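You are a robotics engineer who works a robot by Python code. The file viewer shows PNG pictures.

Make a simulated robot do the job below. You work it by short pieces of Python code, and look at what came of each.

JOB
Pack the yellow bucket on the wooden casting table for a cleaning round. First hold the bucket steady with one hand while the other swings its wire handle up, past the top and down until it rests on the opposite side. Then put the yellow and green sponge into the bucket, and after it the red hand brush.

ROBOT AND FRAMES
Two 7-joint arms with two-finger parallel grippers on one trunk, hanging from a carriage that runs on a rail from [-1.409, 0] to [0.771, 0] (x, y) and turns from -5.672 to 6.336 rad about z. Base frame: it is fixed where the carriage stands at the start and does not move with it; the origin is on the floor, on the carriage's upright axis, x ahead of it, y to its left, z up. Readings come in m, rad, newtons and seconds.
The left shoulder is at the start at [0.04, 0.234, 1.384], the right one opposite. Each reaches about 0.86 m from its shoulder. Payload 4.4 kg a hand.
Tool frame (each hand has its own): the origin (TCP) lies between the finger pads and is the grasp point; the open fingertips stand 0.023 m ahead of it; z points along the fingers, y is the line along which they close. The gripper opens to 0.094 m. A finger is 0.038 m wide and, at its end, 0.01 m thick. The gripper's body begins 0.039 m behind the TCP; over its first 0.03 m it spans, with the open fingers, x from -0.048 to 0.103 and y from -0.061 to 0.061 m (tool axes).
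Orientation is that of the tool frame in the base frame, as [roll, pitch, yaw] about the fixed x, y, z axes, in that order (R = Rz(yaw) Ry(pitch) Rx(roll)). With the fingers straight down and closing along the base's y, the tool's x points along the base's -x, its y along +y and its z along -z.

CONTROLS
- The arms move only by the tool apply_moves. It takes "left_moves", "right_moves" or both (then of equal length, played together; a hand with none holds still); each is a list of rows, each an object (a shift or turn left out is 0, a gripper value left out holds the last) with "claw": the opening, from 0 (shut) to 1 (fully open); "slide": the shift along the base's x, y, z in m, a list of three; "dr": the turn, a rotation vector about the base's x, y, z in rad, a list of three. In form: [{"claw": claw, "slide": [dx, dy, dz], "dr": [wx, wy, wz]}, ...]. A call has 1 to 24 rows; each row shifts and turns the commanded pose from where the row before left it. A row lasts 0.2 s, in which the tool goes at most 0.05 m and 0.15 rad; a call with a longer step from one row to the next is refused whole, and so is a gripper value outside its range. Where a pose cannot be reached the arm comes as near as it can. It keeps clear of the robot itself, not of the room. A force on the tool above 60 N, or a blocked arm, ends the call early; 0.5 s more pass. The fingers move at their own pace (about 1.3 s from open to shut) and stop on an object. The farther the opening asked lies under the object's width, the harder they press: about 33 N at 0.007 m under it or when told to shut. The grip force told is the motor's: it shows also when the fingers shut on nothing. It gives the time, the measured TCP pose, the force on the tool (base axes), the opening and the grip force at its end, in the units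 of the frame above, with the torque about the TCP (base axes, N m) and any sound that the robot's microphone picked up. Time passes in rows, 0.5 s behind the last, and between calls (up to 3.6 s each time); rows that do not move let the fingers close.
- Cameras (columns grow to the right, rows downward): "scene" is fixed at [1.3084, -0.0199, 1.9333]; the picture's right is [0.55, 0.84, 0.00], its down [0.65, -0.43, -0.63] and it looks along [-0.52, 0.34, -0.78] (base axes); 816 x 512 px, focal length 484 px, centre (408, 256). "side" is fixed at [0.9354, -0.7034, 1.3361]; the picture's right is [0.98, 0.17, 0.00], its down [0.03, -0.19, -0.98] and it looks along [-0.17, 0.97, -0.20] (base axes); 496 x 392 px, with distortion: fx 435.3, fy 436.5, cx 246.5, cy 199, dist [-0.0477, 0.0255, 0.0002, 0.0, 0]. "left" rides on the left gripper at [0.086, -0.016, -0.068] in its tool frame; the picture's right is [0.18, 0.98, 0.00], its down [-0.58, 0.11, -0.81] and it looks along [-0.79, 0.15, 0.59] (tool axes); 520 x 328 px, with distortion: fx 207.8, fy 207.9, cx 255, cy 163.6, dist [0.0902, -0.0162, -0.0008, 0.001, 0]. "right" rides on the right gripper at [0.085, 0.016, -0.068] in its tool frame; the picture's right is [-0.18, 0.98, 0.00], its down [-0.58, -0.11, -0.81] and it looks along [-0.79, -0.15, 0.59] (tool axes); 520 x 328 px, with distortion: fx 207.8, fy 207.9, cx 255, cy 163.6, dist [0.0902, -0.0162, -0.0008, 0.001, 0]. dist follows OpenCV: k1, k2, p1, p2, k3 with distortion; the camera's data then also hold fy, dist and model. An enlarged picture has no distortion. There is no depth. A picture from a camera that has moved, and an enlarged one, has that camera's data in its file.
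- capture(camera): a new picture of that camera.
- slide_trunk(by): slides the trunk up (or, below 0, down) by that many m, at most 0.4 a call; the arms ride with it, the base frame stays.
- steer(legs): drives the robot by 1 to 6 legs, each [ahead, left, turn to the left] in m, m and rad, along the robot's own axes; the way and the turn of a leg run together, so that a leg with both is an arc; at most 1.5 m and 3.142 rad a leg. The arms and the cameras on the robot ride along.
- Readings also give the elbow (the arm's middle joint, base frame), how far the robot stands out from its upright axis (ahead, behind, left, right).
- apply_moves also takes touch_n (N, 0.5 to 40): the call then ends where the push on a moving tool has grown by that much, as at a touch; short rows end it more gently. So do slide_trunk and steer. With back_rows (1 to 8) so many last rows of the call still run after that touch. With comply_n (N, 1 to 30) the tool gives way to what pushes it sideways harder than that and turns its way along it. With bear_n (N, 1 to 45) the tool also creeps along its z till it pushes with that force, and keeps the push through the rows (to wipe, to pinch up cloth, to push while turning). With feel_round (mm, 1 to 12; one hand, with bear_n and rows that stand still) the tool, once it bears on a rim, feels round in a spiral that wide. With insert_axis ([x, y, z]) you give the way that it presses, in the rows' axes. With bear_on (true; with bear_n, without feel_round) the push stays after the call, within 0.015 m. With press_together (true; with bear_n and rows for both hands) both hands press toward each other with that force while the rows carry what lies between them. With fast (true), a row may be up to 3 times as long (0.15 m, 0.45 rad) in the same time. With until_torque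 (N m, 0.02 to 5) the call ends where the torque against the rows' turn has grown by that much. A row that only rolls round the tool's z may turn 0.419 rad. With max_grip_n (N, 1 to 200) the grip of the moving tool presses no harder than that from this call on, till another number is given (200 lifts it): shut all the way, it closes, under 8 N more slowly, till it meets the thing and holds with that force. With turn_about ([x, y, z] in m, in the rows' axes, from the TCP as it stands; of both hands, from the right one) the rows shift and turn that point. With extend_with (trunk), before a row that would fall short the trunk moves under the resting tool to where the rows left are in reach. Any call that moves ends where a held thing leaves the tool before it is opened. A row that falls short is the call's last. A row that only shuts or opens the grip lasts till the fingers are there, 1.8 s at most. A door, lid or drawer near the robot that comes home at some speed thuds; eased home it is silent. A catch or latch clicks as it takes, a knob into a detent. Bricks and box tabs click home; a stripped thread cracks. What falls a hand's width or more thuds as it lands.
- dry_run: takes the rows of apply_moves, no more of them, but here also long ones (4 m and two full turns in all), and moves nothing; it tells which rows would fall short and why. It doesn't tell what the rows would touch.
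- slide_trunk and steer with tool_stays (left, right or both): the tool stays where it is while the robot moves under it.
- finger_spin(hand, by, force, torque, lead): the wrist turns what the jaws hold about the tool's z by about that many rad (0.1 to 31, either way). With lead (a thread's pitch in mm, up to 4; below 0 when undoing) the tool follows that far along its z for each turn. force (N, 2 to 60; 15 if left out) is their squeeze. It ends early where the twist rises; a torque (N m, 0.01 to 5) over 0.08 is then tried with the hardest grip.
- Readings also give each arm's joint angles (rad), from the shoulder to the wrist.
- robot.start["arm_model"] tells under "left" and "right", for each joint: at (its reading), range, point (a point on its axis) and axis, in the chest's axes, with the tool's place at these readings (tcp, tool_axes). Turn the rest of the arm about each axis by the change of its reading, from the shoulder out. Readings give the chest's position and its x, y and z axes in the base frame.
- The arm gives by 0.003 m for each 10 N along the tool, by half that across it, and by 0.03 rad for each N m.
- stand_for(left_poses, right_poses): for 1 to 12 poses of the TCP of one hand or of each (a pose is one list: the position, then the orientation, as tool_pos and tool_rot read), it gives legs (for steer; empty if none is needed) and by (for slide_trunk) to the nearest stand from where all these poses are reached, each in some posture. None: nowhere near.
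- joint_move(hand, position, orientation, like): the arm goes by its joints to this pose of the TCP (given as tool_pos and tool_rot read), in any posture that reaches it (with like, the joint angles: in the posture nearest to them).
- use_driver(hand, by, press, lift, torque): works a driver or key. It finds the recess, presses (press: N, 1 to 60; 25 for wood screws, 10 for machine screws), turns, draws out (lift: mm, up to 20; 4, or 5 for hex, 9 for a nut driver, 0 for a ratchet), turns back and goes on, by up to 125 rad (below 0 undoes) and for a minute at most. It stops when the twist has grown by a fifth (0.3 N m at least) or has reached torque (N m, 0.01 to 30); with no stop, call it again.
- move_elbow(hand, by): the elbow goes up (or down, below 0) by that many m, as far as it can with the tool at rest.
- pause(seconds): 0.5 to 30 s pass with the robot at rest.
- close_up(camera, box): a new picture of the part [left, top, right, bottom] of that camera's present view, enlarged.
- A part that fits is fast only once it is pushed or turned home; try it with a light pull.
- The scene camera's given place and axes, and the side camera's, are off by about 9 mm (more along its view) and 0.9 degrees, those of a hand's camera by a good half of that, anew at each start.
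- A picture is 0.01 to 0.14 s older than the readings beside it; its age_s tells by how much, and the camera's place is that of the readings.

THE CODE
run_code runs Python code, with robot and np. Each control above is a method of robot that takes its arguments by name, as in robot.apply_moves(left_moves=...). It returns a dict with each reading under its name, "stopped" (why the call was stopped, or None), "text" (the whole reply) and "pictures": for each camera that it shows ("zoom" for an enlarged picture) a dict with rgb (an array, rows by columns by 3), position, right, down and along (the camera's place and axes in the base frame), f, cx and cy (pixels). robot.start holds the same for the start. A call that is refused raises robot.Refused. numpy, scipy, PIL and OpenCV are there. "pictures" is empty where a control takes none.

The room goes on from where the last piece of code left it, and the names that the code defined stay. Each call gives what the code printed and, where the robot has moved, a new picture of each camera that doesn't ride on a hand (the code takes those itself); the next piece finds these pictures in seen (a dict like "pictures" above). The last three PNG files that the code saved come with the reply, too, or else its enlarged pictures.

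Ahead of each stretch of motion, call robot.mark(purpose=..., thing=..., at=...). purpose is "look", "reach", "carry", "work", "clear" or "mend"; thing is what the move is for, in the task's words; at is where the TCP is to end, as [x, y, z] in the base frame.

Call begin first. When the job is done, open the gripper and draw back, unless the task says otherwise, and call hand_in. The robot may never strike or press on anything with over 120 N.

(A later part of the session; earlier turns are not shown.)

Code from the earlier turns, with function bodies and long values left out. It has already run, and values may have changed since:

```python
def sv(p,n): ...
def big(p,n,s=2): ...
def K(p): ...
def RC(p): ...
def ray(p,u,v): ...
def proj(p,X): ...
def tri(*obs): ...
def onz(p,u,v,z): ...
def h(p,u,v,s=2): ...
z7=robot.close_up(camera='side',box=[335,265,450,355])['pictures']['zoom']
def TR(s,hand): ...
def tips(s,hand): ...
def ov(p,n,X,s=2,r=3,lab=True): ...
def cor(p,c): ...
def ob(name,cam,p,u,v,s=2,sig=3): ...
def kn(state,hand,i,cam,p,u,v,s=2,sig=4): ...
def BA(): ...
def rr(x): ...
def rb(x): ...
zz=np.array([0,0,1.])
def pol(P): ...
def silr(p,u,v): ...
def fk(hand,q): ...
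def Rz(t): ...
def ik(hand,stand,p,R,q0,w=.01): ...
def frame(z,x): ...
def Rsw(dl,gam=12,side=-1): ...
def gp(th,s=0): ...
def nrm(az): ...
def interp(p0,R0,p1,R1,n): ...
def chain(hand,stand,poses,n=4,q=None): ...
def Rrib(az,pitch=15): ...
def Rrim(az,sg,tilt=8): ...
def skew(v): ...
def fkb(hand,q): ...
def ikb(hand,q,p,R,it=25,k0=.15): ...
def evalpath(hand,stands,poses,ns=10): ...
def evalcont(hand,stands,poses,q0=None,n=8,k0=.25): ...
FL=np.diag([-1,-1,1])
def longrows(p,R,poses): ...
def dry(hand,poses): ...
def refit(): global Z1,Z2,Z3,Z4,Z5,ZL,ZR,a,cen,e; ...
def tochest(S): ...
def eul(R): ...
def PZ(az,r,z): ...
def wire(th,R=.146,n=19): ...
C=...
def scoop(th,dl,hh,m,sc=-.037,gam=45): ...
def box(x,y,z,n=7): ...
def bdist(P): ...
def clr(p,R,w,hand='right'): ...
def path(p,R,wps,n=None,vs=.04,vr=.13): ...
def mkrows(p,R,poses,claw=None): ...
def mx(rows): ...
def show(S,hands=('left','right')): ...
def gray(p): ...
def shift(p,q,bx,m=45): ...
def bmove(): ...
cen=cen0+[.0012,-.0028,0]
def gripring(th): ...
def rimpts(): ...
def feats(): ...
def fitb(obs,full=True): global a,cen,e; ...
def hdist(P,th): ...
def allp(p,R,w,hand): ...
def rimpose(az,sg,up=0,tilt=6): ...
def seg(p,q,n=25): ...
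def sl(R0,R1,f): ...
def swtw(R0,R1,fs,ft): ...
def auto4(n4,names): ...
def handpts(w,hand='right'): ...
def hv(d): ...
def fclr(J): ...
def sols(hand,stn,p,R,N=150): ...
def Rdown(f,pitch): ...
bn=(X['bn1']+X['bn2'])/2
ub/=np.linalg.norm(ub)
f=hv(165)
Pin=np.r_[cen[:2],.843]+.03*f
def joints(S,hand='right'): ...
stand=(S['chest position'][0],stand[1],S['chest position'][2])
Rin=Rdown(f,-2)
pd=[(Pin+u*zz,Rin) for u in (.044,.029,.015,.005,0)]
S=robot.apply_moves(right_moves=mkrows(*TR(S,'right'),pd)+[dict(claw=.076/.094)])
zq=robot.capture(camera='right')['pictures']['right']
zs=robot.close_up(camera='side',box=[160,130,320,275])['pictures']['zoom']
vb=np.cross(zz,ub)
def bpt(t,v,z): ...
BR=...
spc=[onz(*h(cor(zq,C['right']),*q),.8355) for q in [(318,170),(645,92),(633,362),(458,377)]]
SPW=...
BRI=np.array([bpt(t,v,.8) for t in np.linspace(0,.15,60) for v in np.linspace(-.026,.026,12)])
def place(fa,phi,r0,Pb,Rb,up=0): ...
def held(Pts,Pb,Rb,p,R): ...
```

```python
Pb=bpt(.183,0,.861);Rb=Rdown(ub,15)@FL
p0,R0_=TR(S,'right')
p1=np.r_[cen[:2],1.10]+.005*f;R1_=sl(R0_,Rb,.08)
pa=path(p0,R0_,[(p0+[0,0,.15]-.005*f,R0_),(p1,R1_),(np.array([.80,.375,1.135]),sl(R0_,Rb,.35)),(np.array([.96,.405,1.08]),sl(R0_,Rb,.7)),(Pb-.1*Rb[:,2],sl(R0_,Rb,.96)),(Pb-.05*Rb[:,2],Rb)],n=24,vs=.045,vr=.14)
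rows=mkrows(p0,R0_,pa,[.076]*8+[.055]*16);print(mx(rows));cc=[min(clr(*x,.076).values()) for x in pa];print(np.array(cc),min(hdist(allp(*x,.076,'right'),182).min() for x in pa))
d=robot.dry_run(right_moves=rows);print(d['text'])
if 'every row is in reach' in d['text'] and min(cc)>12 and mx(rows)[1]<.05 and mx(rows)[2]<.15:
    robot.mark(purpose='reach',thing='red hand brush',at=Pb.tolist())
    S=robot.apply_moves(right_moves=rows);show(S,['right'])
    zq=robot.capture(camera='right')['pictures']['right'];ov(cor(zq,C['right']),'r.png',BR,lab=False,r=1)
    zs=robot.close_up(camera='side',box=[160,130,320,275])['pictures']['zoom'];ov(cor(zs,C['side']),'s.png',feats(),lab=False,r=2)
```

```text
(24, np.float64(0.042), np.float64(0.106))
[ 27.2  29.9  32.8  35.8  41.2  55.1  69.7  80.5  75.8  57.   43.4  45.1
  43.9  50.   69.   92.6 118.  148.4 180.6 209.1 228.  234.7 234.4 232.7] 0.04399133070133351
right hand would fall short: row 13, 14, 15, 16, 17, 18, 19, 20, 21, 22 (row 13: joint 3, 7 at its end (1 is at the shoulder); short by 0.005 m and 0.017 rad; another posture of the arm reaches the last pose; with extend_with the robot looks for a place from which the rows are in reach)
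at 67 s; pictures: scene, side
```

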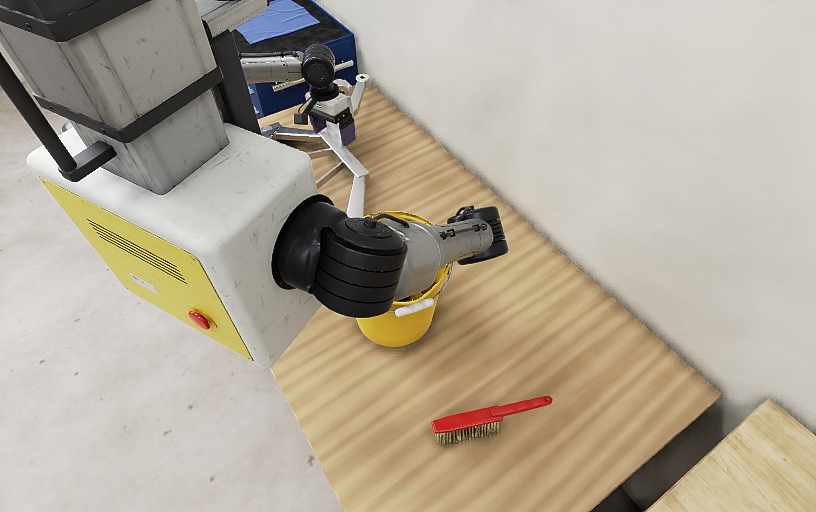

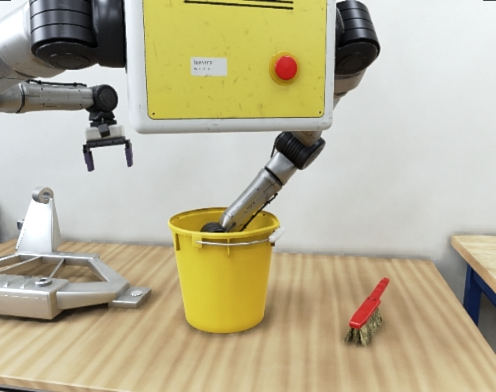

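```python
for pitch,tt in ((18,.19),(22,.19)):
    Pb=bpt(tt,0,.865);Rb=Rdown(ub,pitch)
    HB=handpts(.022)['body']@Rb.T+Pb;HB=HB[np.abs((HB-bn)@vb)<.014];print('body over handle',(HB[:,2]-(.866+((HB-bn)@ub-.14)*.055)).min())
    pa=path(p0,R0_,[(p0+[0,0,.15]-.005*f,R0_),(p1,sl(R0_,Rb,.08)),(np.array([.80,.375,1.135]),sl(R0_,Rb,.35)),(np.array([.96,.415,1.08]),sl(R0_,Rb,.7)),(Pb-.1*Rb[:,2],sl(R0_,Rb,.96)),(Pb-.05*Rb[:,2],Rb)],n=24,vs=.045,vr=.14)
    rows=mkrows(p0,R0_,pa,[.076]*8+[.055]*16);print(mx(rows),min(min(clr(*x,.076).values()) for x in pa),robot.dry_run(right_moves=rows)['text'])
    q=np.array(S['right_joint angles'])
    for p,R in pa+[(Pb,Rb)]:q,er,J=ik('right',stand,p,R,q)
    print(q,er)
    for fa,phi,r0 in [(165,41,-.055),(165,39.5,-.055)]:
        p,R=place(fa,phi,r0,Pb,Rb);W=held(BR,Pb,Rb,p,R);d=bdist(W)*1000
        print(fa,phi,r0,p.round(3),'nose',d[:4].min().round(),'tail',d[-8:].min().round(),{k:float(v) for k,v in clr(p,R,.05).items()})
        for q0 in ([1.2,.3,-2.3,1.9,-2.1,.5,-2.3],[.8,.6,-1.6,1.9,-2.4,.9,-2.3]):
            q,er,j=ik('right',stand,p,R,np.array(q0));print('   ',min(fclr(j),round(1000*(bdist(j[5:6])[0]-.06))),round(er,3),q.round(2))
```

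```text
body over handle 0.015334757749560057
(24, np.float64(0.043), np.float64(0.115)) 27.3 every row is in reach
[ 0.9266  1.1011 -2.2236  1.4556 -1.2779  0.4515 -2.211 ] 7.829777256724154e-05
165 41 -0.055 [0.63  0.364 0.979] nose 11.0 tail 8.0 {'fm': 39.4, 'fp': 39.4, 'body': 50.3, 'cam': 28.7}
    77 0.0 [ 1.17  0.42 -2.13  1.85 -2.63  0.83 -2.01]
    51 0.0 [ 0.84  0.52 -1.7   1.85 -2.61  1.01 -2.4 ]
165 39.5 -0.055 [0.626 0.365 0.976] nose 12.0 tail 2.0 {'fm': 35.3, 'fp': 35.3, 'body': 44.1, 'cam': 34.0}
    81 0.0 [ 1.19  0.39 -2.15  1.82 -2.58  0.82 -2.02]
    52 0.0 [ 0.85  0.5  -1.7   1.82 -2.58  1.02 -2.41]
body over handle 0.011177757325207538
(24, np.float64(0.044), np.float64(0.116)) 27.3 every row is in reach
[ 0.9076  1.0919 -2.1961  1.4082 -1.1141  0.5202 -2.372 ] 6.967849851864491e-05
165 41 -0.055 [0.63  0.364 0.979] nose 11.0 tail 8.0 {'fm': 40.1, 'fp': 40.1, 'body': 46.4, 'cam': 32.3}
    88 0.0 [ 1.22  0.38 -2.18  1.83 -2.52  0.83 -2.02]
    57 0.0 [ 0.87  0.5  -1.71  1.83 -2.54  1.06 -2.42]
165 39.5 -0.055 [0.626 0.365 0.976] nose 12.0 tail 2.0 {'fm': 36.1, 'fp': 36.1, 'body': 40.3, 'cam': 37.8}
    89 0.0 [ 1.24  0.35 -2.19  1.81 -2.47  0.82 -2.03]
    58 0.0 [ 0.88  0.48 -1.72  1.81 -2.51  1.07 -2.43]
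at 67 s; pictures: scene, side
```

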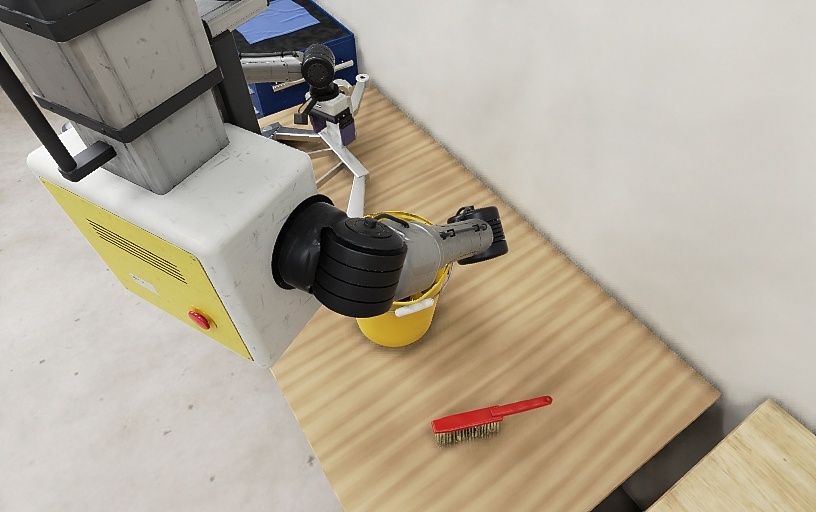

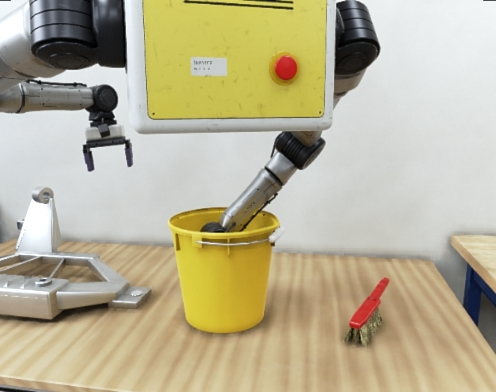

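```python
Pb=bpt(.184,0,.863);Rb=Rdown(ub,19)
pa=path(p0,R0_,[(p0+[0,0,.15]-.005*f,R0_),(p1,sl(R0_,Rb,.08)),(np.array([.80,.375,1.135]),sl(R0_,Rb,.35)),(np.array([.96,.415,1.08]),sl(R0_,Rb,.7)),(Pb-.1*Rb[:,2],sl(R0_,Rb,.96)),(Pb-.05*Rb[:,2],Rb)],n=24,vs=.045,vr=.14)
rows=mkrows(p0,R0_,pa,[.076]*8+[.055]*16);d=robot.dry_run(right_moves=rows);print(mx(rows),d['text'])
if 'every row is in reach' in d['text']:
    robot.mark(purpose='reach',thing='red hand brush',at=Pb.tolist())
    S=robot.apply_moves(right_moves=rows);show(S,['right'])
    zq=robot.capture(camera='right')['pictures']['right'];ov(cor(zq,C['right']),'r.png',BR,lab=False,r=1)
    zs=robot.close_up(camera='side',box=[160,130,320,275])['pictures']['zoom'];ov(cor(zs,C['side']),'s.png',feats(),lab=False,r=2)
```

```text
(24, np.float64(0.043), np.float64(0.115)) every row is in reach
t 72.7 stopped None chest [0.7683, 0.0005, 1.4597]
right ('tool_pos', [1.0806, 0.4306, 0.9093]) ('wrist_force', [0.2, -0.3, -0.6]) ('wrist_torque', [-0.01, -0.01, 0.02]) ('width', 0.0554) ('grip_force', 0.1) ('joint angles', [0.986, 1.218, -2.164, 1.573, -1.367, 0.567, -2.164]) ('elbow', [1.211, 0.4038, 1.3616])
>> right joints allow a turn about the tool's z of: [5.236, -0.873]
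at 73 s; pictures: scene, side, r.png, s.png
```

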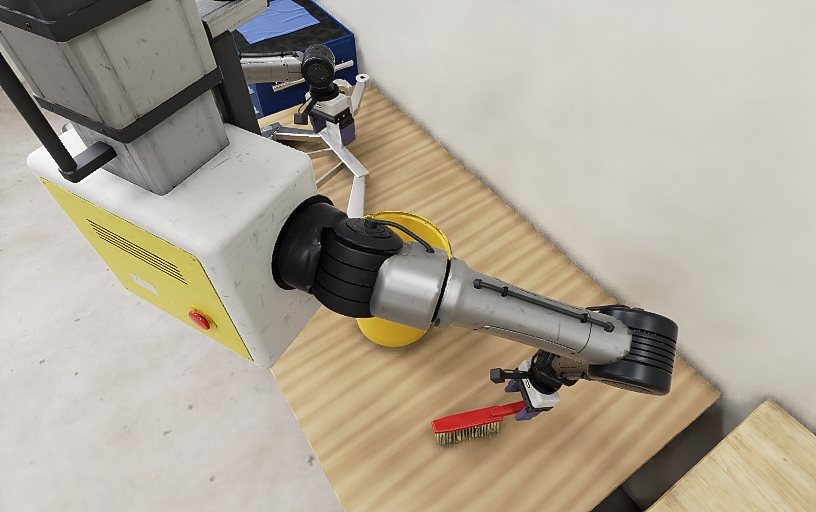

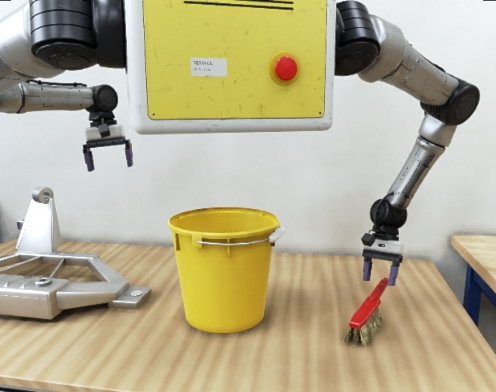

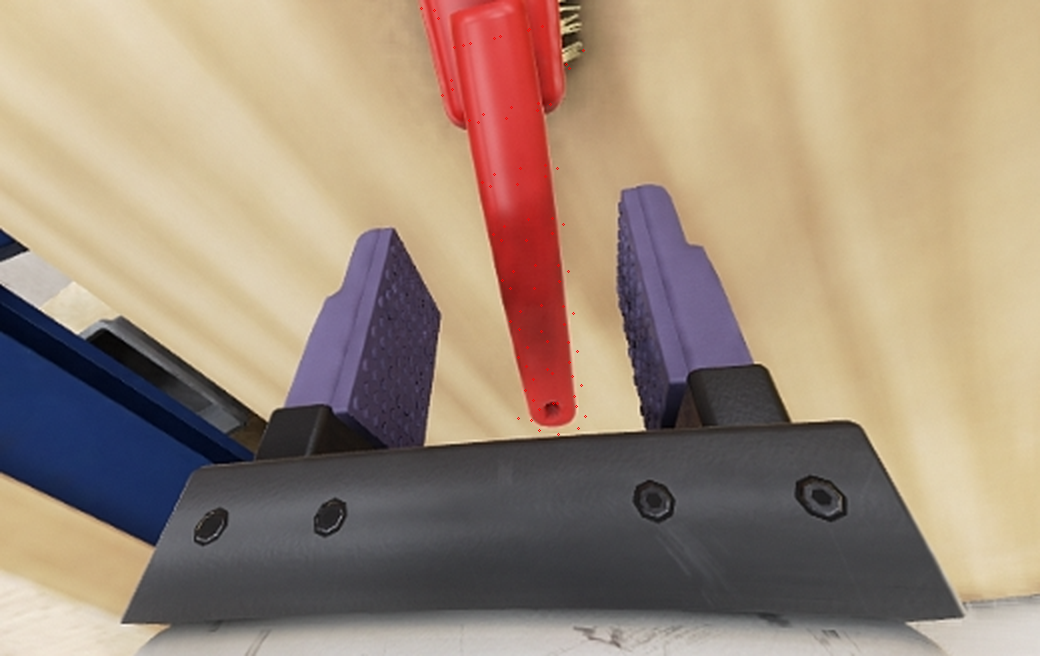

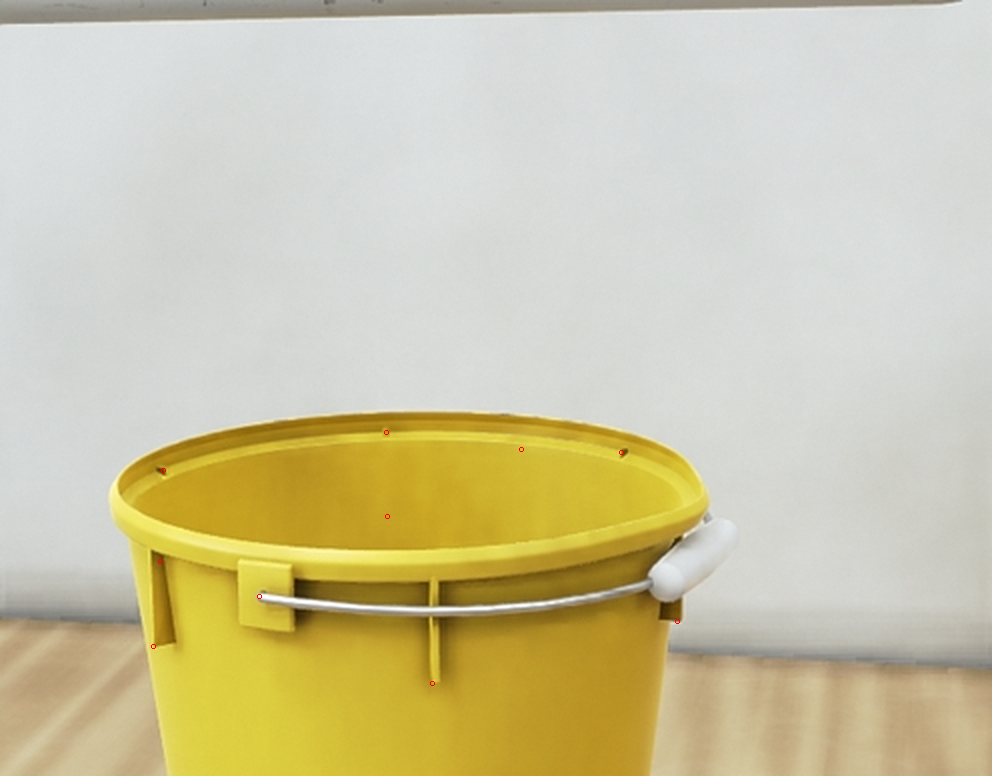

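```python
Zq=cor(zq,C['right'])
for u,v,z in [(455,124,.853),(555,108,.853),(510,160,.862),(551,408,.872),(553,427,.866)]:
    P=onz(*h(Zq,u,v),z)-bn;print(round(P@ub,4),round(P@vb,4))
Pb=bpt(.19,-.001,.863)
pd=[(Pb-u*Rb[:,2],Rb) for u in (.04,.025,.011,.003,0)]
S=robot.apply_moves(right_moves=mkrows(*TR(S,'right'),pd,[.05,.046,.044,.04,.034])+[dict(claw=0.)]*2,max_grip_n=30);show(S,['right'])
PG,RGs=TR(S,'right')
zq=robot.capture(camera='right')['pictures']['right'];ov(cor(zq,C['right']),'r.png',BR,lab=False,r=1)
Pf,Rf=place(165,40,-.055,PG,RGs);Pt,Rt=place(165,44,-.047,PG,RGs,.295)
def Rbr(fa,phi):return place(fa,phi,0,PG,RGs)[1]
az0=np.degrees(np.arctan2(ub[1],ub[0]))
wp=[(PG+[0,0,.08],RGs),(np.array([1.02,.43,1.10]),Rbr(az0+15,5)),(np.array([.87,.42,1.195]),Rbr(az0+45,14)),(np.array([.70,.385,1.215]),Rbr(150,24)),place(165,36,-.06,PG,RGs,.215),place(165,44,-.05,PG,RGs,.13)]
pc=path(PG,RGs,wp,n=24,vs=.045,vr=.14);print(mx(mkrows(PG,RGs,pc)),wp[-2][0],wp[-1][0]);q=np.array(S['right_joint angles'])
for p,R in pc:
    q,er,J=ik('right',stand,p,R,q);W=held(BR,PG,RGs,p,R);print(p.round(3),q.round(2),round(er,3),round(1000*bdist(W).min()),round(1000*hdist(W,182).min()),min(clr(p,R,.022).values()))
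dry('right',pc[1::2]+[(Pf,Rf)])
```

```text
0.1581 -0.0175
0.1592 0.0132
0.1691 -0.0017
0.2649 -0.0015
0.2828 -0.0029
t 74.6 stopped None chest [0.7683, 0.0005, 1.4597]
right ('tool_pos', [1.0739, 0.4257, 0.8645]) ('wrist_force', [1.4, -0.9, 1.3]) ('wrist_torque', [-0.01, 0.0, 0.03]) ('width', 0.0221) ('grip_force', 33.1) ('joint angles', [0.866, 1.112, -2.128, 1.435, -1.283, 0.503, -2.236]) ('elbow', [1.1856, 0.4083, 1.3254])
>> left_mean force: [0.14, 0.0, 0.27]
>> right_mean force: [1.35, -0.29, 0.6]
>> right joints allow a turn about the tool's z of: [5.411, -0.698]
(24, np.float64(0.04), np.float64(0.114)) [0.619  0.3647 1.1847] [0.6325 0.361  1.1144]
[1.074 0.426 0.879] [ 0.91  1.14 -2.15  1.49 -1.33  0.52 -2.18] 0.0 215 239 210.3
[1.074 0.426 0.909] [ 0.98  1.22 -2.16  1.59 -1.41  0.56 -2.11] 0.0 212 220 203.7
[1.074 0.426 0.945] [ 1.05  1.3  -2.15  1.71 -1.49  0.64 -2.05] 0.0 208 201 198.4
[1.07  0.426 0.982] [ 1.13  1.39 -2.14  1.82 -1.59  0.74 -2.01] 0.0 212 194 198.4
[1.06  0.428 1.02 ] [ 1.19  1.45 -2.1   1.94 -1.66  0.85 -1.98] 0.0 204 186 199.0
[1.045 0.429 1.056] [ 1.25  1.5  -2.06  2.04 -1.71  0.97 -1.96] 0.0 189 179 192.5
[1.028 0.43  1.087] [ 1.3   1.52 -2.01  2.12 -1.73  1.07 -1.94] 0.0 177 162 185.2
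[1.01  0.43  1.113] [ 1.35  1.51 -1.98  2.19 -1.74  1.15 -1.94] 0.0 165 149 180.1
[0.983 0.429 1.138] [ 1.39  1.48 -1.95  2.26 -1.76  1.22 -1.93] 0.0 145 131 165.6
[0.95  0.427 1.161] [ 1.43  1.41 -1.91  2.32 -1.77  1.29 -1.91] 0.0 124 111 147.2
[0.914 0.424 1.18 ] [ 1.47  1.32 -1.89  2.36 -1.76  1.33 -1.88] 0.0 100 94 130.3
[0.88  0.421 1.193] [ 1.49  1.21 -1.87  2.37 -1.77  1.37 -1.87] 0.0 81 83 119.3
[0.85  0.418 1.199] [ 1.5   1.12 -1.85  2.38 -1.78  1.38 -1.88] 0.0 67 74 113.9
[0.82  0.413 1.204] [ 1.51  1.03 -1.84  2.37 -1.79  1.38 -1.9 ] 0.0 56 69 116.0
[0.79  0.406 1.209] [ 1.52  0.94 -1.83  2.36 -1.8   1.38 -1.92] 0.0 48 62 120.7
[0.761 0.4   1.212] [ 1.52  0.85 -1.82  2.34 -1.82  1.38 -1.96] 0.0 41 53 124.1
[0.732 0.393 1.214] [ 1.52  0.76 -1.81  2.32 -1.83  1.37 -2.  ] 0.0 32 43 131.5
[0.703 0.386 1.215] [ 1.53  0.67 -1.8   2.29 -1.85  1.36 -2.06] 0.0 21 31 142.3
[0.67  0.378 1.211] [ 1.51  0.6  -1.8   2.25 -1.91  1.32 -2.09] 0.0 5 17 149.2
[0.636 0.37  1.201] [ 1.48  0.52 -1.8   2.2  -1.99  1.27 -2.13] 0.0 31 42 134.3
[0.619 0.365 1.185] [ 1.44  0.5  -1.82  2.18 -2.09  1.21 -2.18] 0.0 39 44 115.7
[0.621 0.362 1.158] [ 1.37  0.52 -1.85  2.19 -2.25  1.16 -2.15] 0.0 35 44 93.2
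[0.627 0.361 1.13 ] [ 1.3   0.54 -1.88  2.18 -2.38  1.11 -2.13] 0.0 31 60 76.0
[0.633 0.361 1.114] [ 1.27  0.56 -1.89  2.17 -2.45  1.09 -2.13] 0.0 27 71 71.6
right every row is in reach
at 75 s; pictures: scene, side, r.png
```

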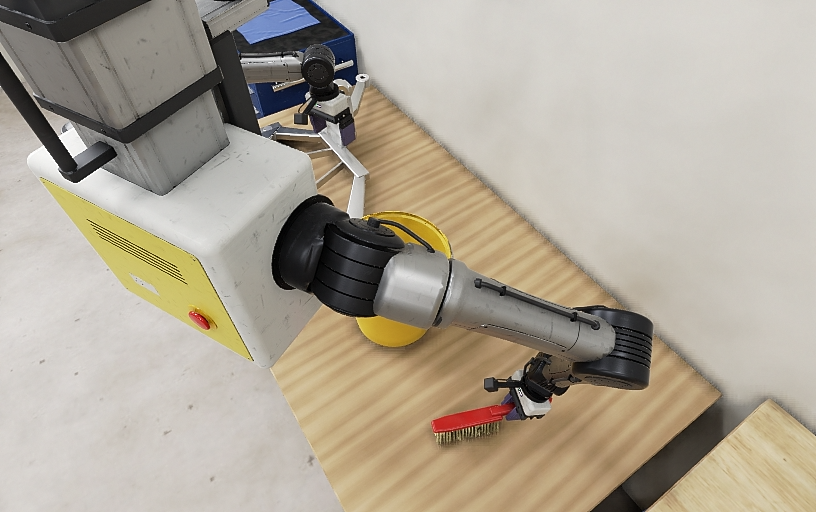

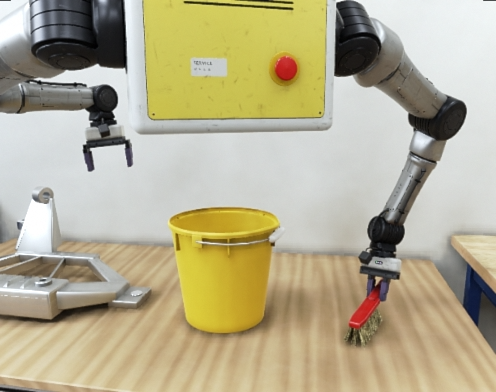

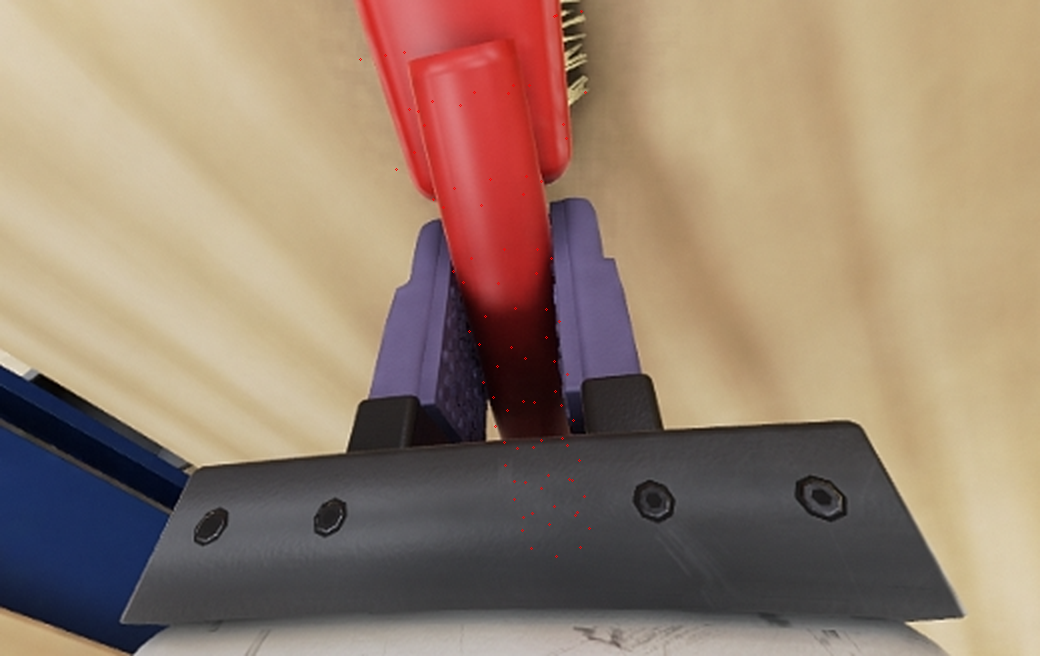

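```python
wp=[(PG+[0,0,.08],RGs),(np.array([1.02,.43,1.10]),Rbr(az0+15,3)),(np.array([.86,.42,1.205]),Rbr(az0+42,8)),(np.array([.68,.385,1.23]),Rbr(148,16)),place(165,32,-.055,PG,RGs,.255)]
pc=path(PG,RGs,wp,n=22,vs=.045,vr=.14);rows=mkrows(PG,RGs,pc);cc=[round(1000*bdist(held(BR,PG,RGs,*x)).min()) for x in pc];d=robot.dry_run(right_moves=rows);print(mx(rows),cc,wp[-1][0],d['text'])
if 'every row is in reach' in d['text'] and min(cc)>38:
    robot.mark(purpose='carry',thing='red hand brush',at=Pf.tolist())
    S=robot.apply_moves(right_moves=rows);show(S,['right'])
    W=held(BR,PG,RGs,*TR(S,'right'))
    zq=robot.capture(camera='right')['pictures']['right'];ov(cor(zq,C['right']),'r.png',W,lab=False,r=1)
    zs=robot.close_up(camera='side',box=[150,125,300,255])['pictures']['zoom'];ov(cor(zs,C['side']),'s.png',np.r_[feats(),W],lab=False,r=2)
```

```text
(22, np.float64(0.043), np.float64(0.12)) [215, 212, 209, 211, 201, 184, 174, 155, 136, 114, 94, 82, 74, 71, 69, 65, 59, 46, 35, 47, 60, 63] [0.6033 0.3689 1.2162] every row is in reach
at 75 s; pictures: scene, side
```

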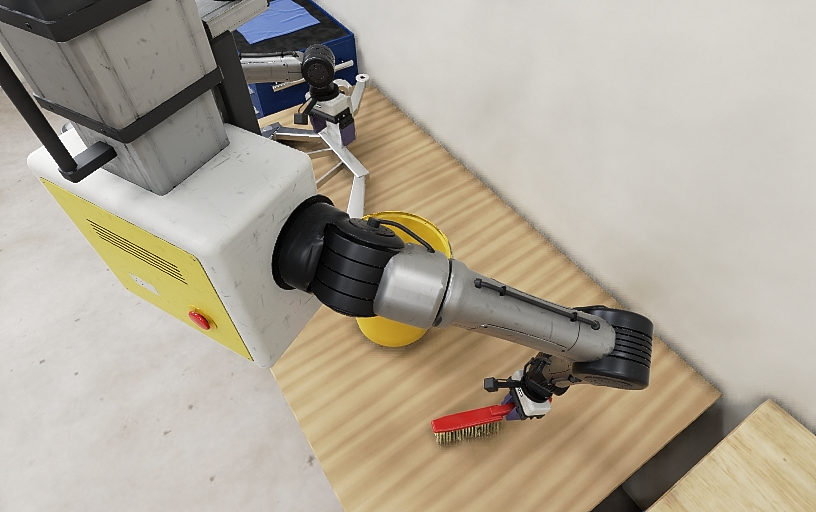

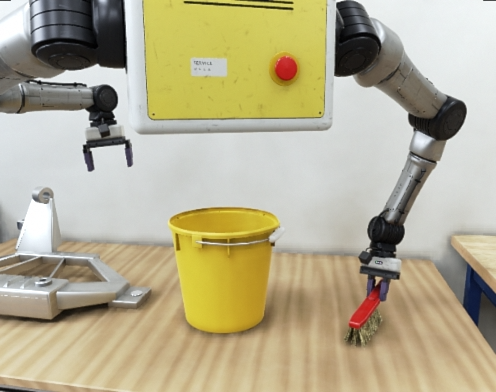

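```python
wp[3]=(np.array([.66,.38,1.232]),Rbr(152,15))
pc=path(PG,RGs,wp,n=23,vs=.045,vr=.14);rows=mkrows(PG,RGs,pc);cc=[round(1000*bdist(held(BR,PG,RGs,*x)).min()) for x in pc];d=robot.dry_run(right_moves=rows);print(mx(rows),cc,wp[-1][0],d['text'])
if 'every row is in reach' in d['text'] and min(cc)>35:
    robot.mark(purpose='carry',thing='red hand brush',at=Pf.tolist())
    S=robot.apply_moves(right_moves=rows);show(S,['right'])
    W=held(BR,PG,RGs,*TR(S,'right'))
    zq=robot.capture(camera='right')['pictures']['right'];ov(cor(zq,C['right']),'r.png',W,lab=False,r=1)
    zs=robot.close_up(camera='side',box=[150,125,300,255])['pictures']['zoom'];ov(cor(zs,C['side']),'s.png',np.r_[feats(),W],lab=False,r=2)
```

```text
(23, np.float64(0.041), np.float64(0.116)) [215, 212, 208, 211, 203, 187, 176, 161, 142, 121, 101, 86, 77, 73, 72, 70, 66, 61, 52, 41, 50, 61, 63] [0.6033 0.3689 1.2162] every row is in reach
t 79.7 stopped None chest [0.7683, 0.0005, 1.4595]
right ('tool_pos', [0.6045, 0.3679, 1.2158]) ('wrist_force', [0.2, 0.5, -2.3]) ('wrist_torque', [0.04, 0.15, 0.01]) ('width', 0.0221) ('grip_force', 33.2) ('joint angles', [1.471, 0.459, -1.733, 2.135, -1.937, 1.292, -2.246]) ('elbow', [0.9237, 0.5152, 1.4228])
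>> right joints allow a turn about the tool's z of: [5.585, -0.873]
at 80 s; pictures: scene, side, r.png, s.png
```

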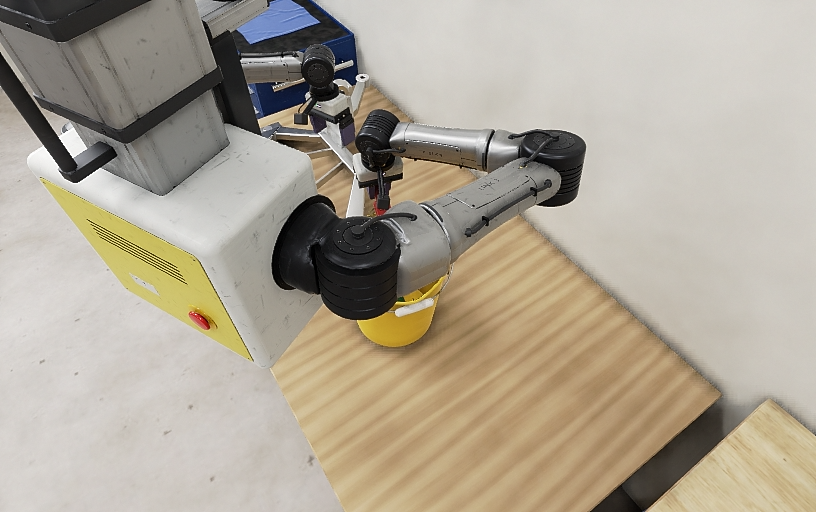

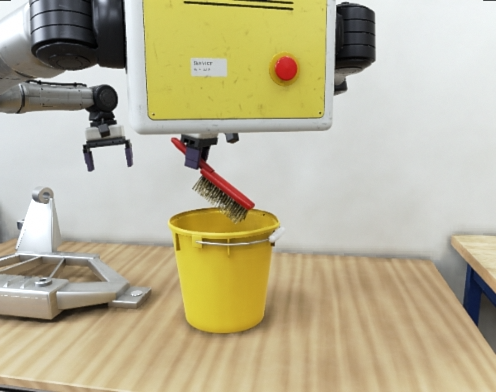

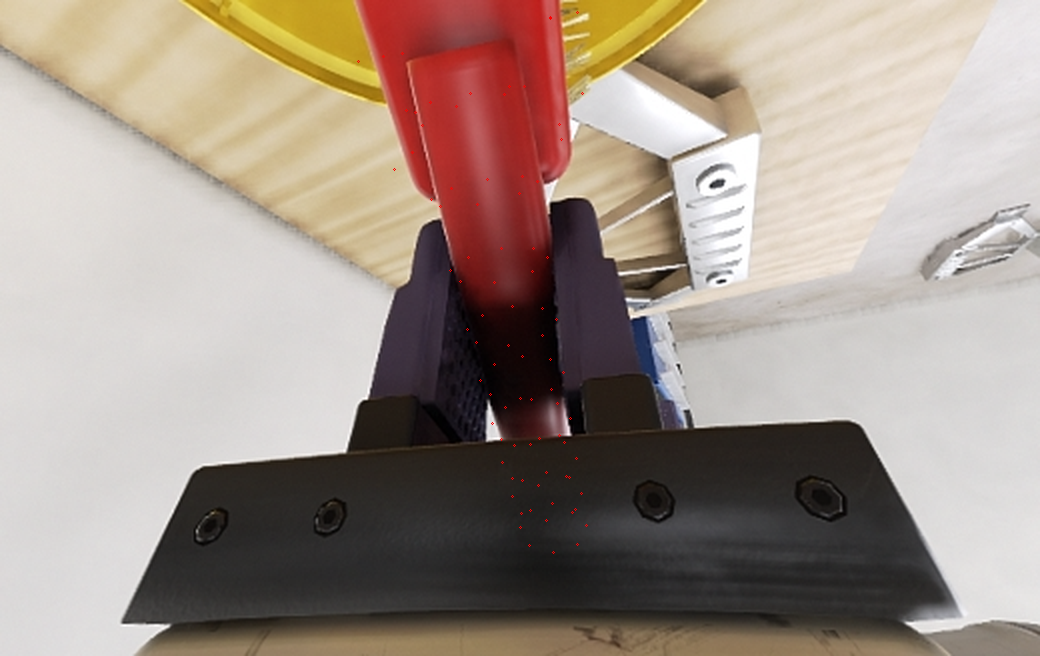

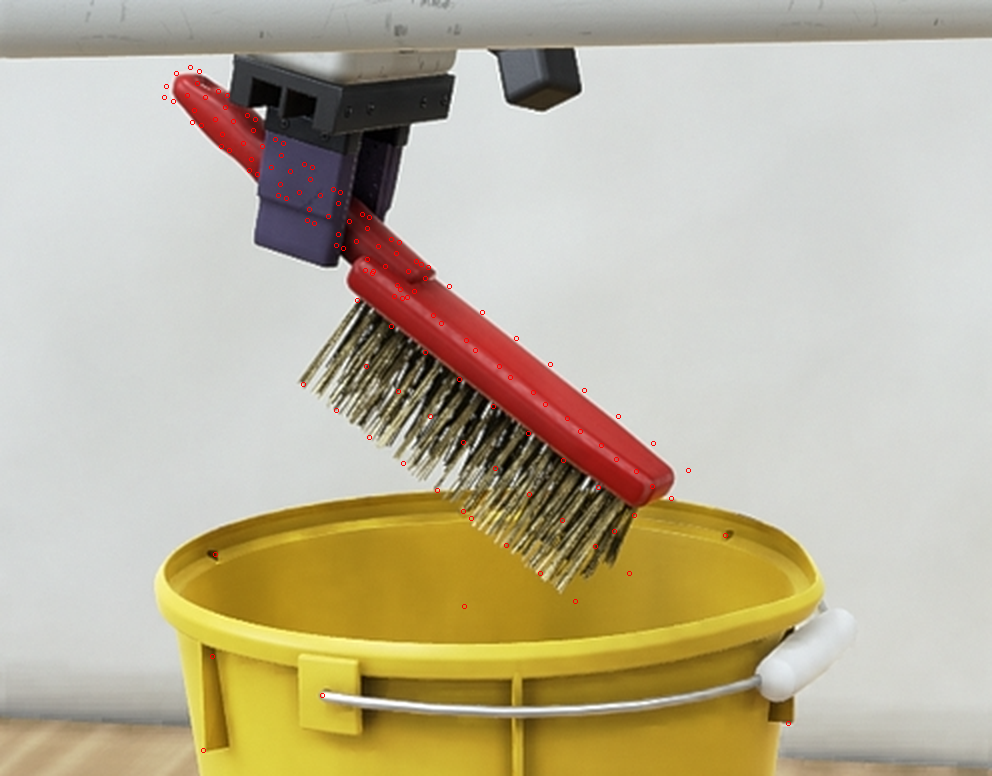

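```python
p0,R0_=TR(S,'right')
wp=[place(165,41,-.056,PG,RGs,.15),place(165,42,-.058,PG,RGs,.06),place(165,40.5,-.059,PG,RGs,.008)]
pc=path(p0,R0_,wp,vs=.036);rows=mkrows(p0,R0_,pc);cc=[round(1000*bdist(held(BR,PG,RGs,*x)).min()) for x in pc]
Pf,Rf=place(165,38.5,-.059,PG,RGs,-.003);pe=interp(*wp[-1],Pf,Rf,5);dW=bdist(held(BR,PG,RGs,Pf,Rf))*1000
d=robot.dry_run(right_moves=longrows(p0,R0_,pc+pe));print(mx(rows),cc,dW[:4].min(),dW[-8:].min(),clr(Pf,Rf,.05),d['text'])
if 'every row is in reach' in d['text'] and min(cc)>5:
    robot.mark(purpose='carry',thing='red hand brush',at=Pf.tolist())
    S=robot.apply_moves(right_moves=rows);show(S,['right']);print(fclr(joints(S)))
    if S['stopped'] is None and np.linalg.norm(np.array(S['right_wrist_force'])+[0,0,1.7])<3:
        S=robot.apply_moves(right_moves=mkrows(*TR(S,'right'),pe),touch_n=1.5);show(S,['right'])
    W=held(BR,PG,RGs,*TR(S,'right'));print(W[:,2].min(),1000*bdist(W)[-8:].min())
    zq=robot.capture(camera='right')['pictures']['right'];big(zq,'r.png')
    zs=robot.close_up(camera='side',box=[150,125,300,255])['pictures']['zoom'];ov(cor(zs,C['side']),'s.png',feats(),lab=False,r=2)
```

```text
(10, np.float64(0.029), np.float64(0.048)) [53, 39, 29, 26, 21, 17, 14, 10, 9, 8] 8.455962086554775 1.1217067001345937 {'fm': np.float64(35.7), 'fp': np.float64(33.8), 'body': np.float64(40.8), 'cam': np.float64(35.0)} every row is in reach
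t 82.3 stopped None chest [0.7683, 0.0004, 1.4595]
right ('tool_pos', [0.6296, 0.3627, 0.9854]) ('wrist_force', [1.3, 0.2, -2.1]) ('wrist_torque', [0.04, 0.13, -0.01]) ('width', 0.0221) ('grip_force', 33.1) ('joint angles', [1.047, 0.478, -1.939, 1.868, -2.574, 0.942, -2.204]) ('elbow', [0.9552, 0.4673, 1.2731])
>> right joints allow a turn about the tool's z of: [6.109, -1.571]
75
t 84.0 stopped stopped in row 5 (right hand): the force on the tool changed by as much as was asked; the commanded pose now lies on the row's line, as far along as the tool got chest [0.7683, 0.0004, 1.4595]
right ('tool_pos', [0.626, 0.361, 0.9738]) ('wrist_force', [0.3, 0.1, -2.5]) ('wrist_torque', [0.03, 0.18, -0.02]) ('width', 0.0221) ('grip_force', 32.8) ('joint angles', [1.04, 0.447, -1.946, 1.819, -2.538, 0.946, -2.217]) ('elbow', [0.9458, 0.468, 1.2747])
>> right joints allow a turn about the tool's z of: [6.109, -1.396]
>> stopped in row 5 (right hand): the force on the tool changed by as much as was asked; the commanded pose now lies on the row's line, as far along as the tool got
0.80316038822757 2.641333753277673
at 84 s; pictures: scene, side, r.png, s.png
```

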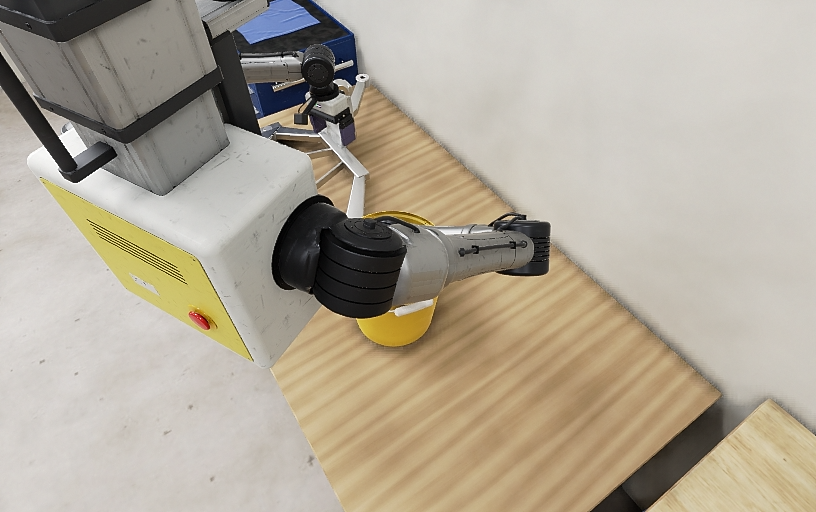

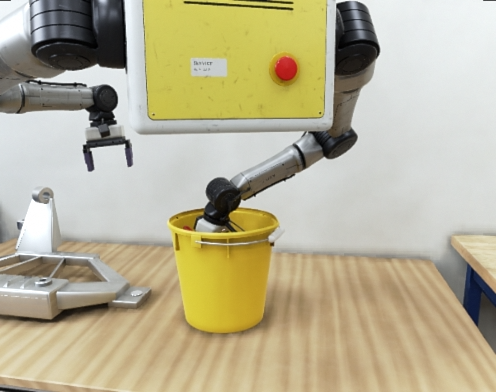

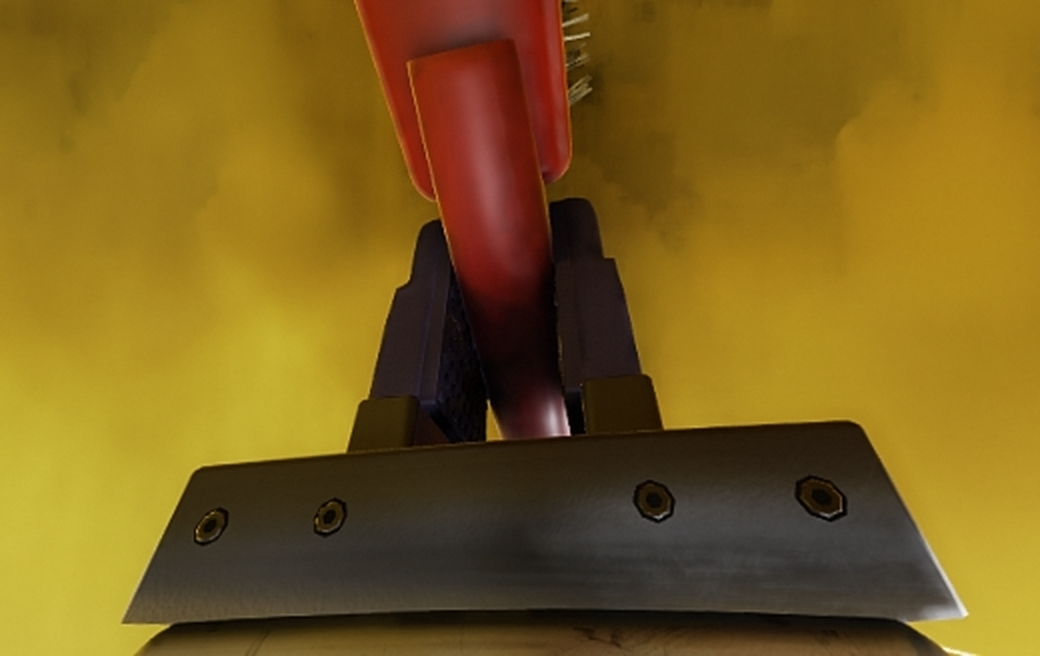

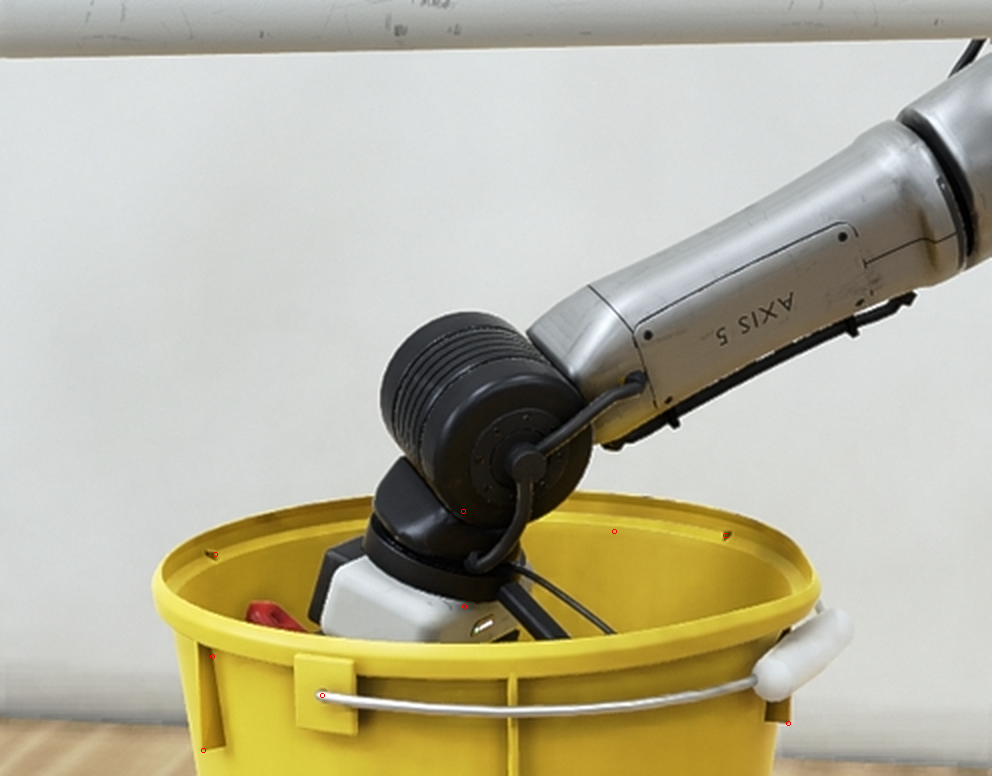

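```python
p0,R0_=TR(S,'right');Re=Rdown(hv(172),8);Pe=np.array([.745,.37,1.25])
pc=path(p0,R0_,[(p0+.07*zz-.012*f,R0_),(p0+.16*zz-.04*f,sl(R0_,Re,.45)),(Pe,Re)],vs=.035)
rows=[dict(claw=.03/.094),dict(claw=.052/.094)]+mkrows(p0,R0_,pc,[.052]*3+[.094]*(len(pc)-3));cc=[min(clr(*x,.07).values()) for x in pc];d=robot.dry_run(right_moves=rows);print(np.array(cc),d['text'])
if 'every row is in reach' in d['text'] and min(cc)>12:
    robot.mark(purpose='clear',thing='red hand brush',at=Pe.tolist())
    S=robot.apply_moves(right_moves=rows);show(S)
    zq=robot.capture(camera='right')['pictures']['right'];big(zq,'r.png')
    zs=robot.close_up(camera='side',box=[140,180,310,345])['pictures']['zoom'];ov(cor(zs,C['side']),'s.png',np.r_[feats(),wire(182)],lab=False,r=2)
    big(robot.close_up(camera='scene',box=[310,190,470,360])['pictures']['zoom'],'a1.png',1)
```

```text
[ 32.   32.9  36.9  52.6  68.8  85.7 107.1 119.3 132.  147.8 160.  166.2] every row is in reach
t 88.5 stopped None chest [0.768, 0.0005, 1.4595]
left ('tool_pos', [0.3518, 0.3885, 1.2061]) ('wrist_force', [0.6, -1.0, 0.0]) ('wrist_torque', [0.01, -0.04, -0.04]) ('width', 0.094) ('grip_force', 0.1) ('joint angles', [1.281, 0.728, -1.419, 1.712, 1.414, -1.487, 0.792]) ('elbow', [0.2089, 0.085, 1.3792])
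right ('tool_pos', [0.7476, 0.369, 1.2497]) ('wrist_force', [0.1, -0.8, 1.1]) ('wrist_torque', [-0.03, -0.01, 0.01]) ('width', 0.0939) ('grip_force', 0.1) ('joint angles', [1.607, 0.703, -1.782, 2.349, -1.597, 1.524, -2.457]) ('elbow', [1.0142, 0.5146, 1.4659])
>> right joints allow a turn about the tool's z of: [5.411, -0.524]
at 89 s; pictures: scene, side, r.png, s.png, a1.png
```

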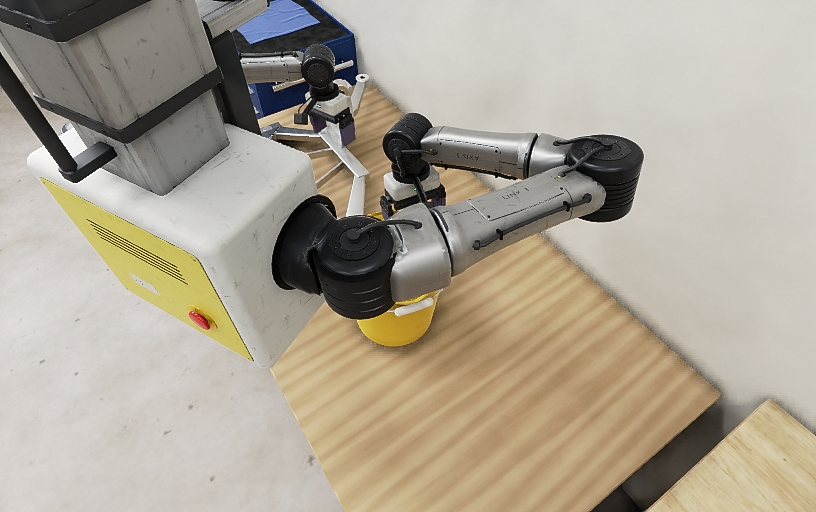

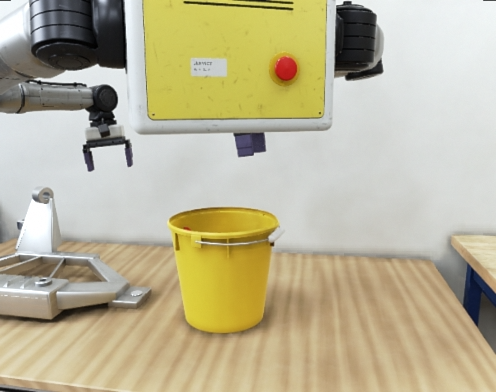

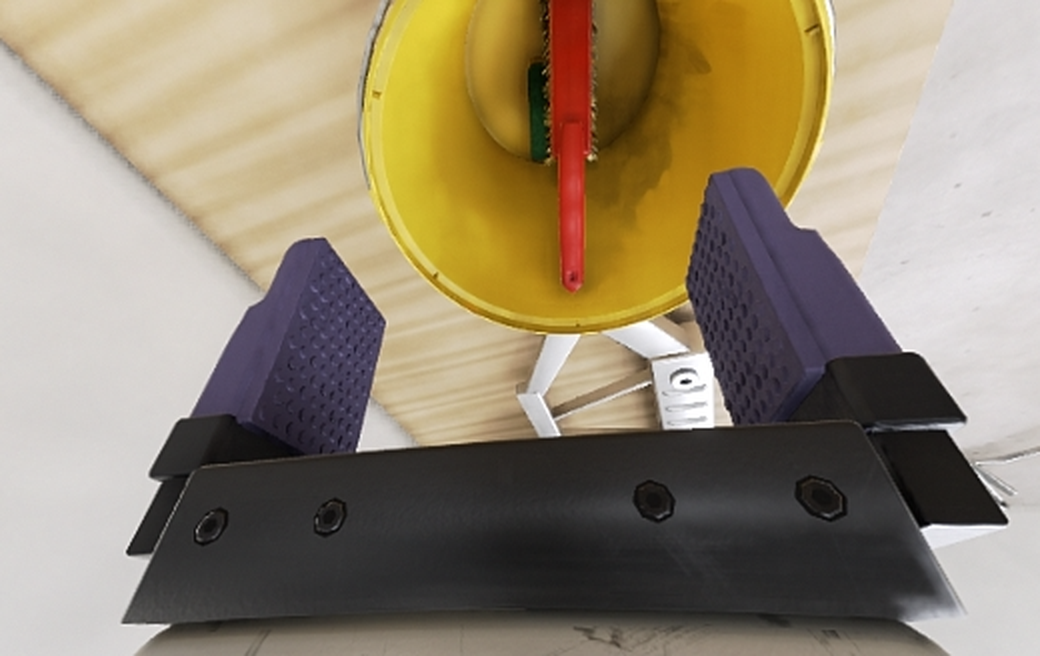

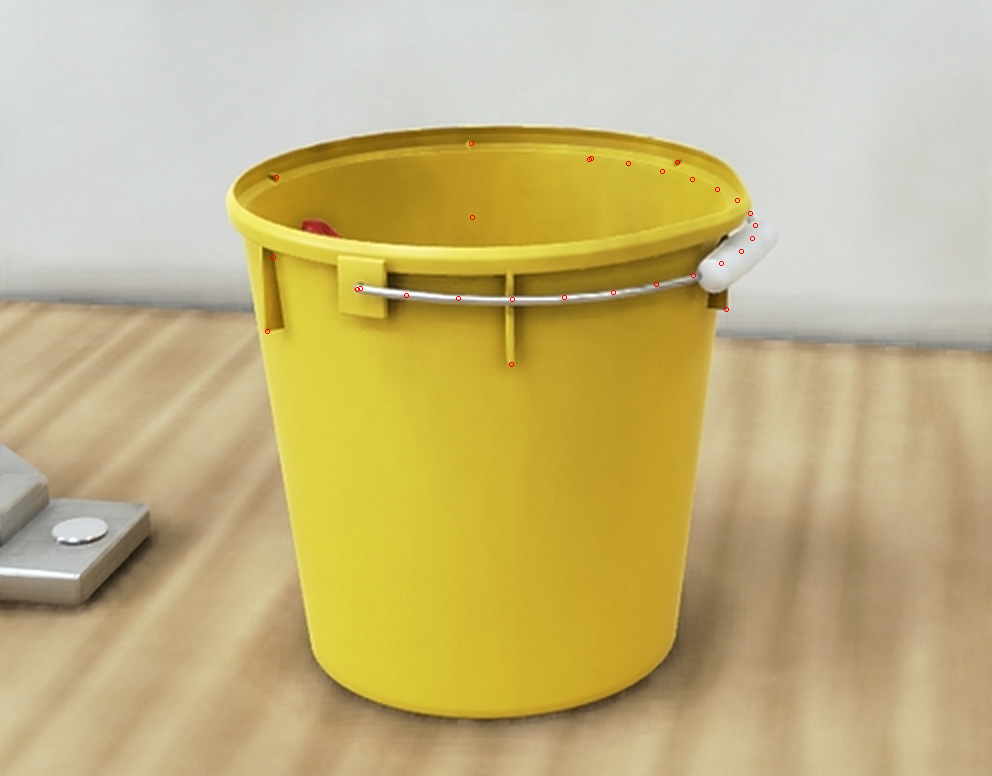

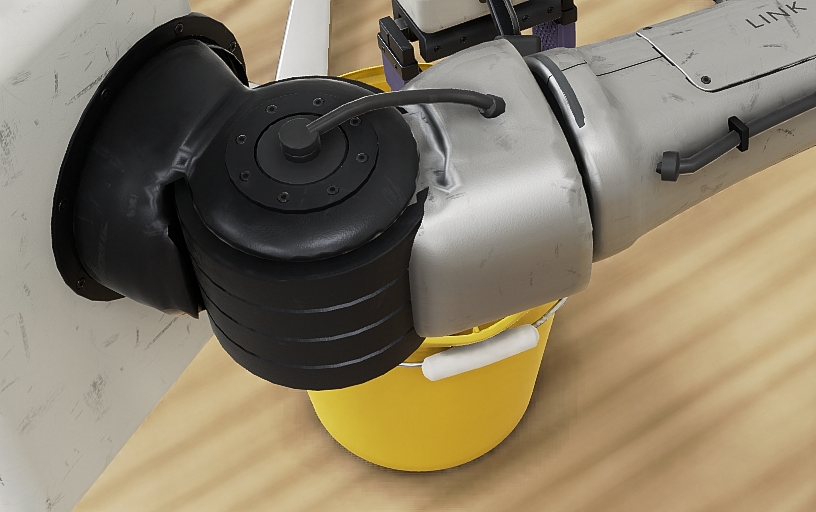

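Request:
hand_in()

```text
Handed in.
```

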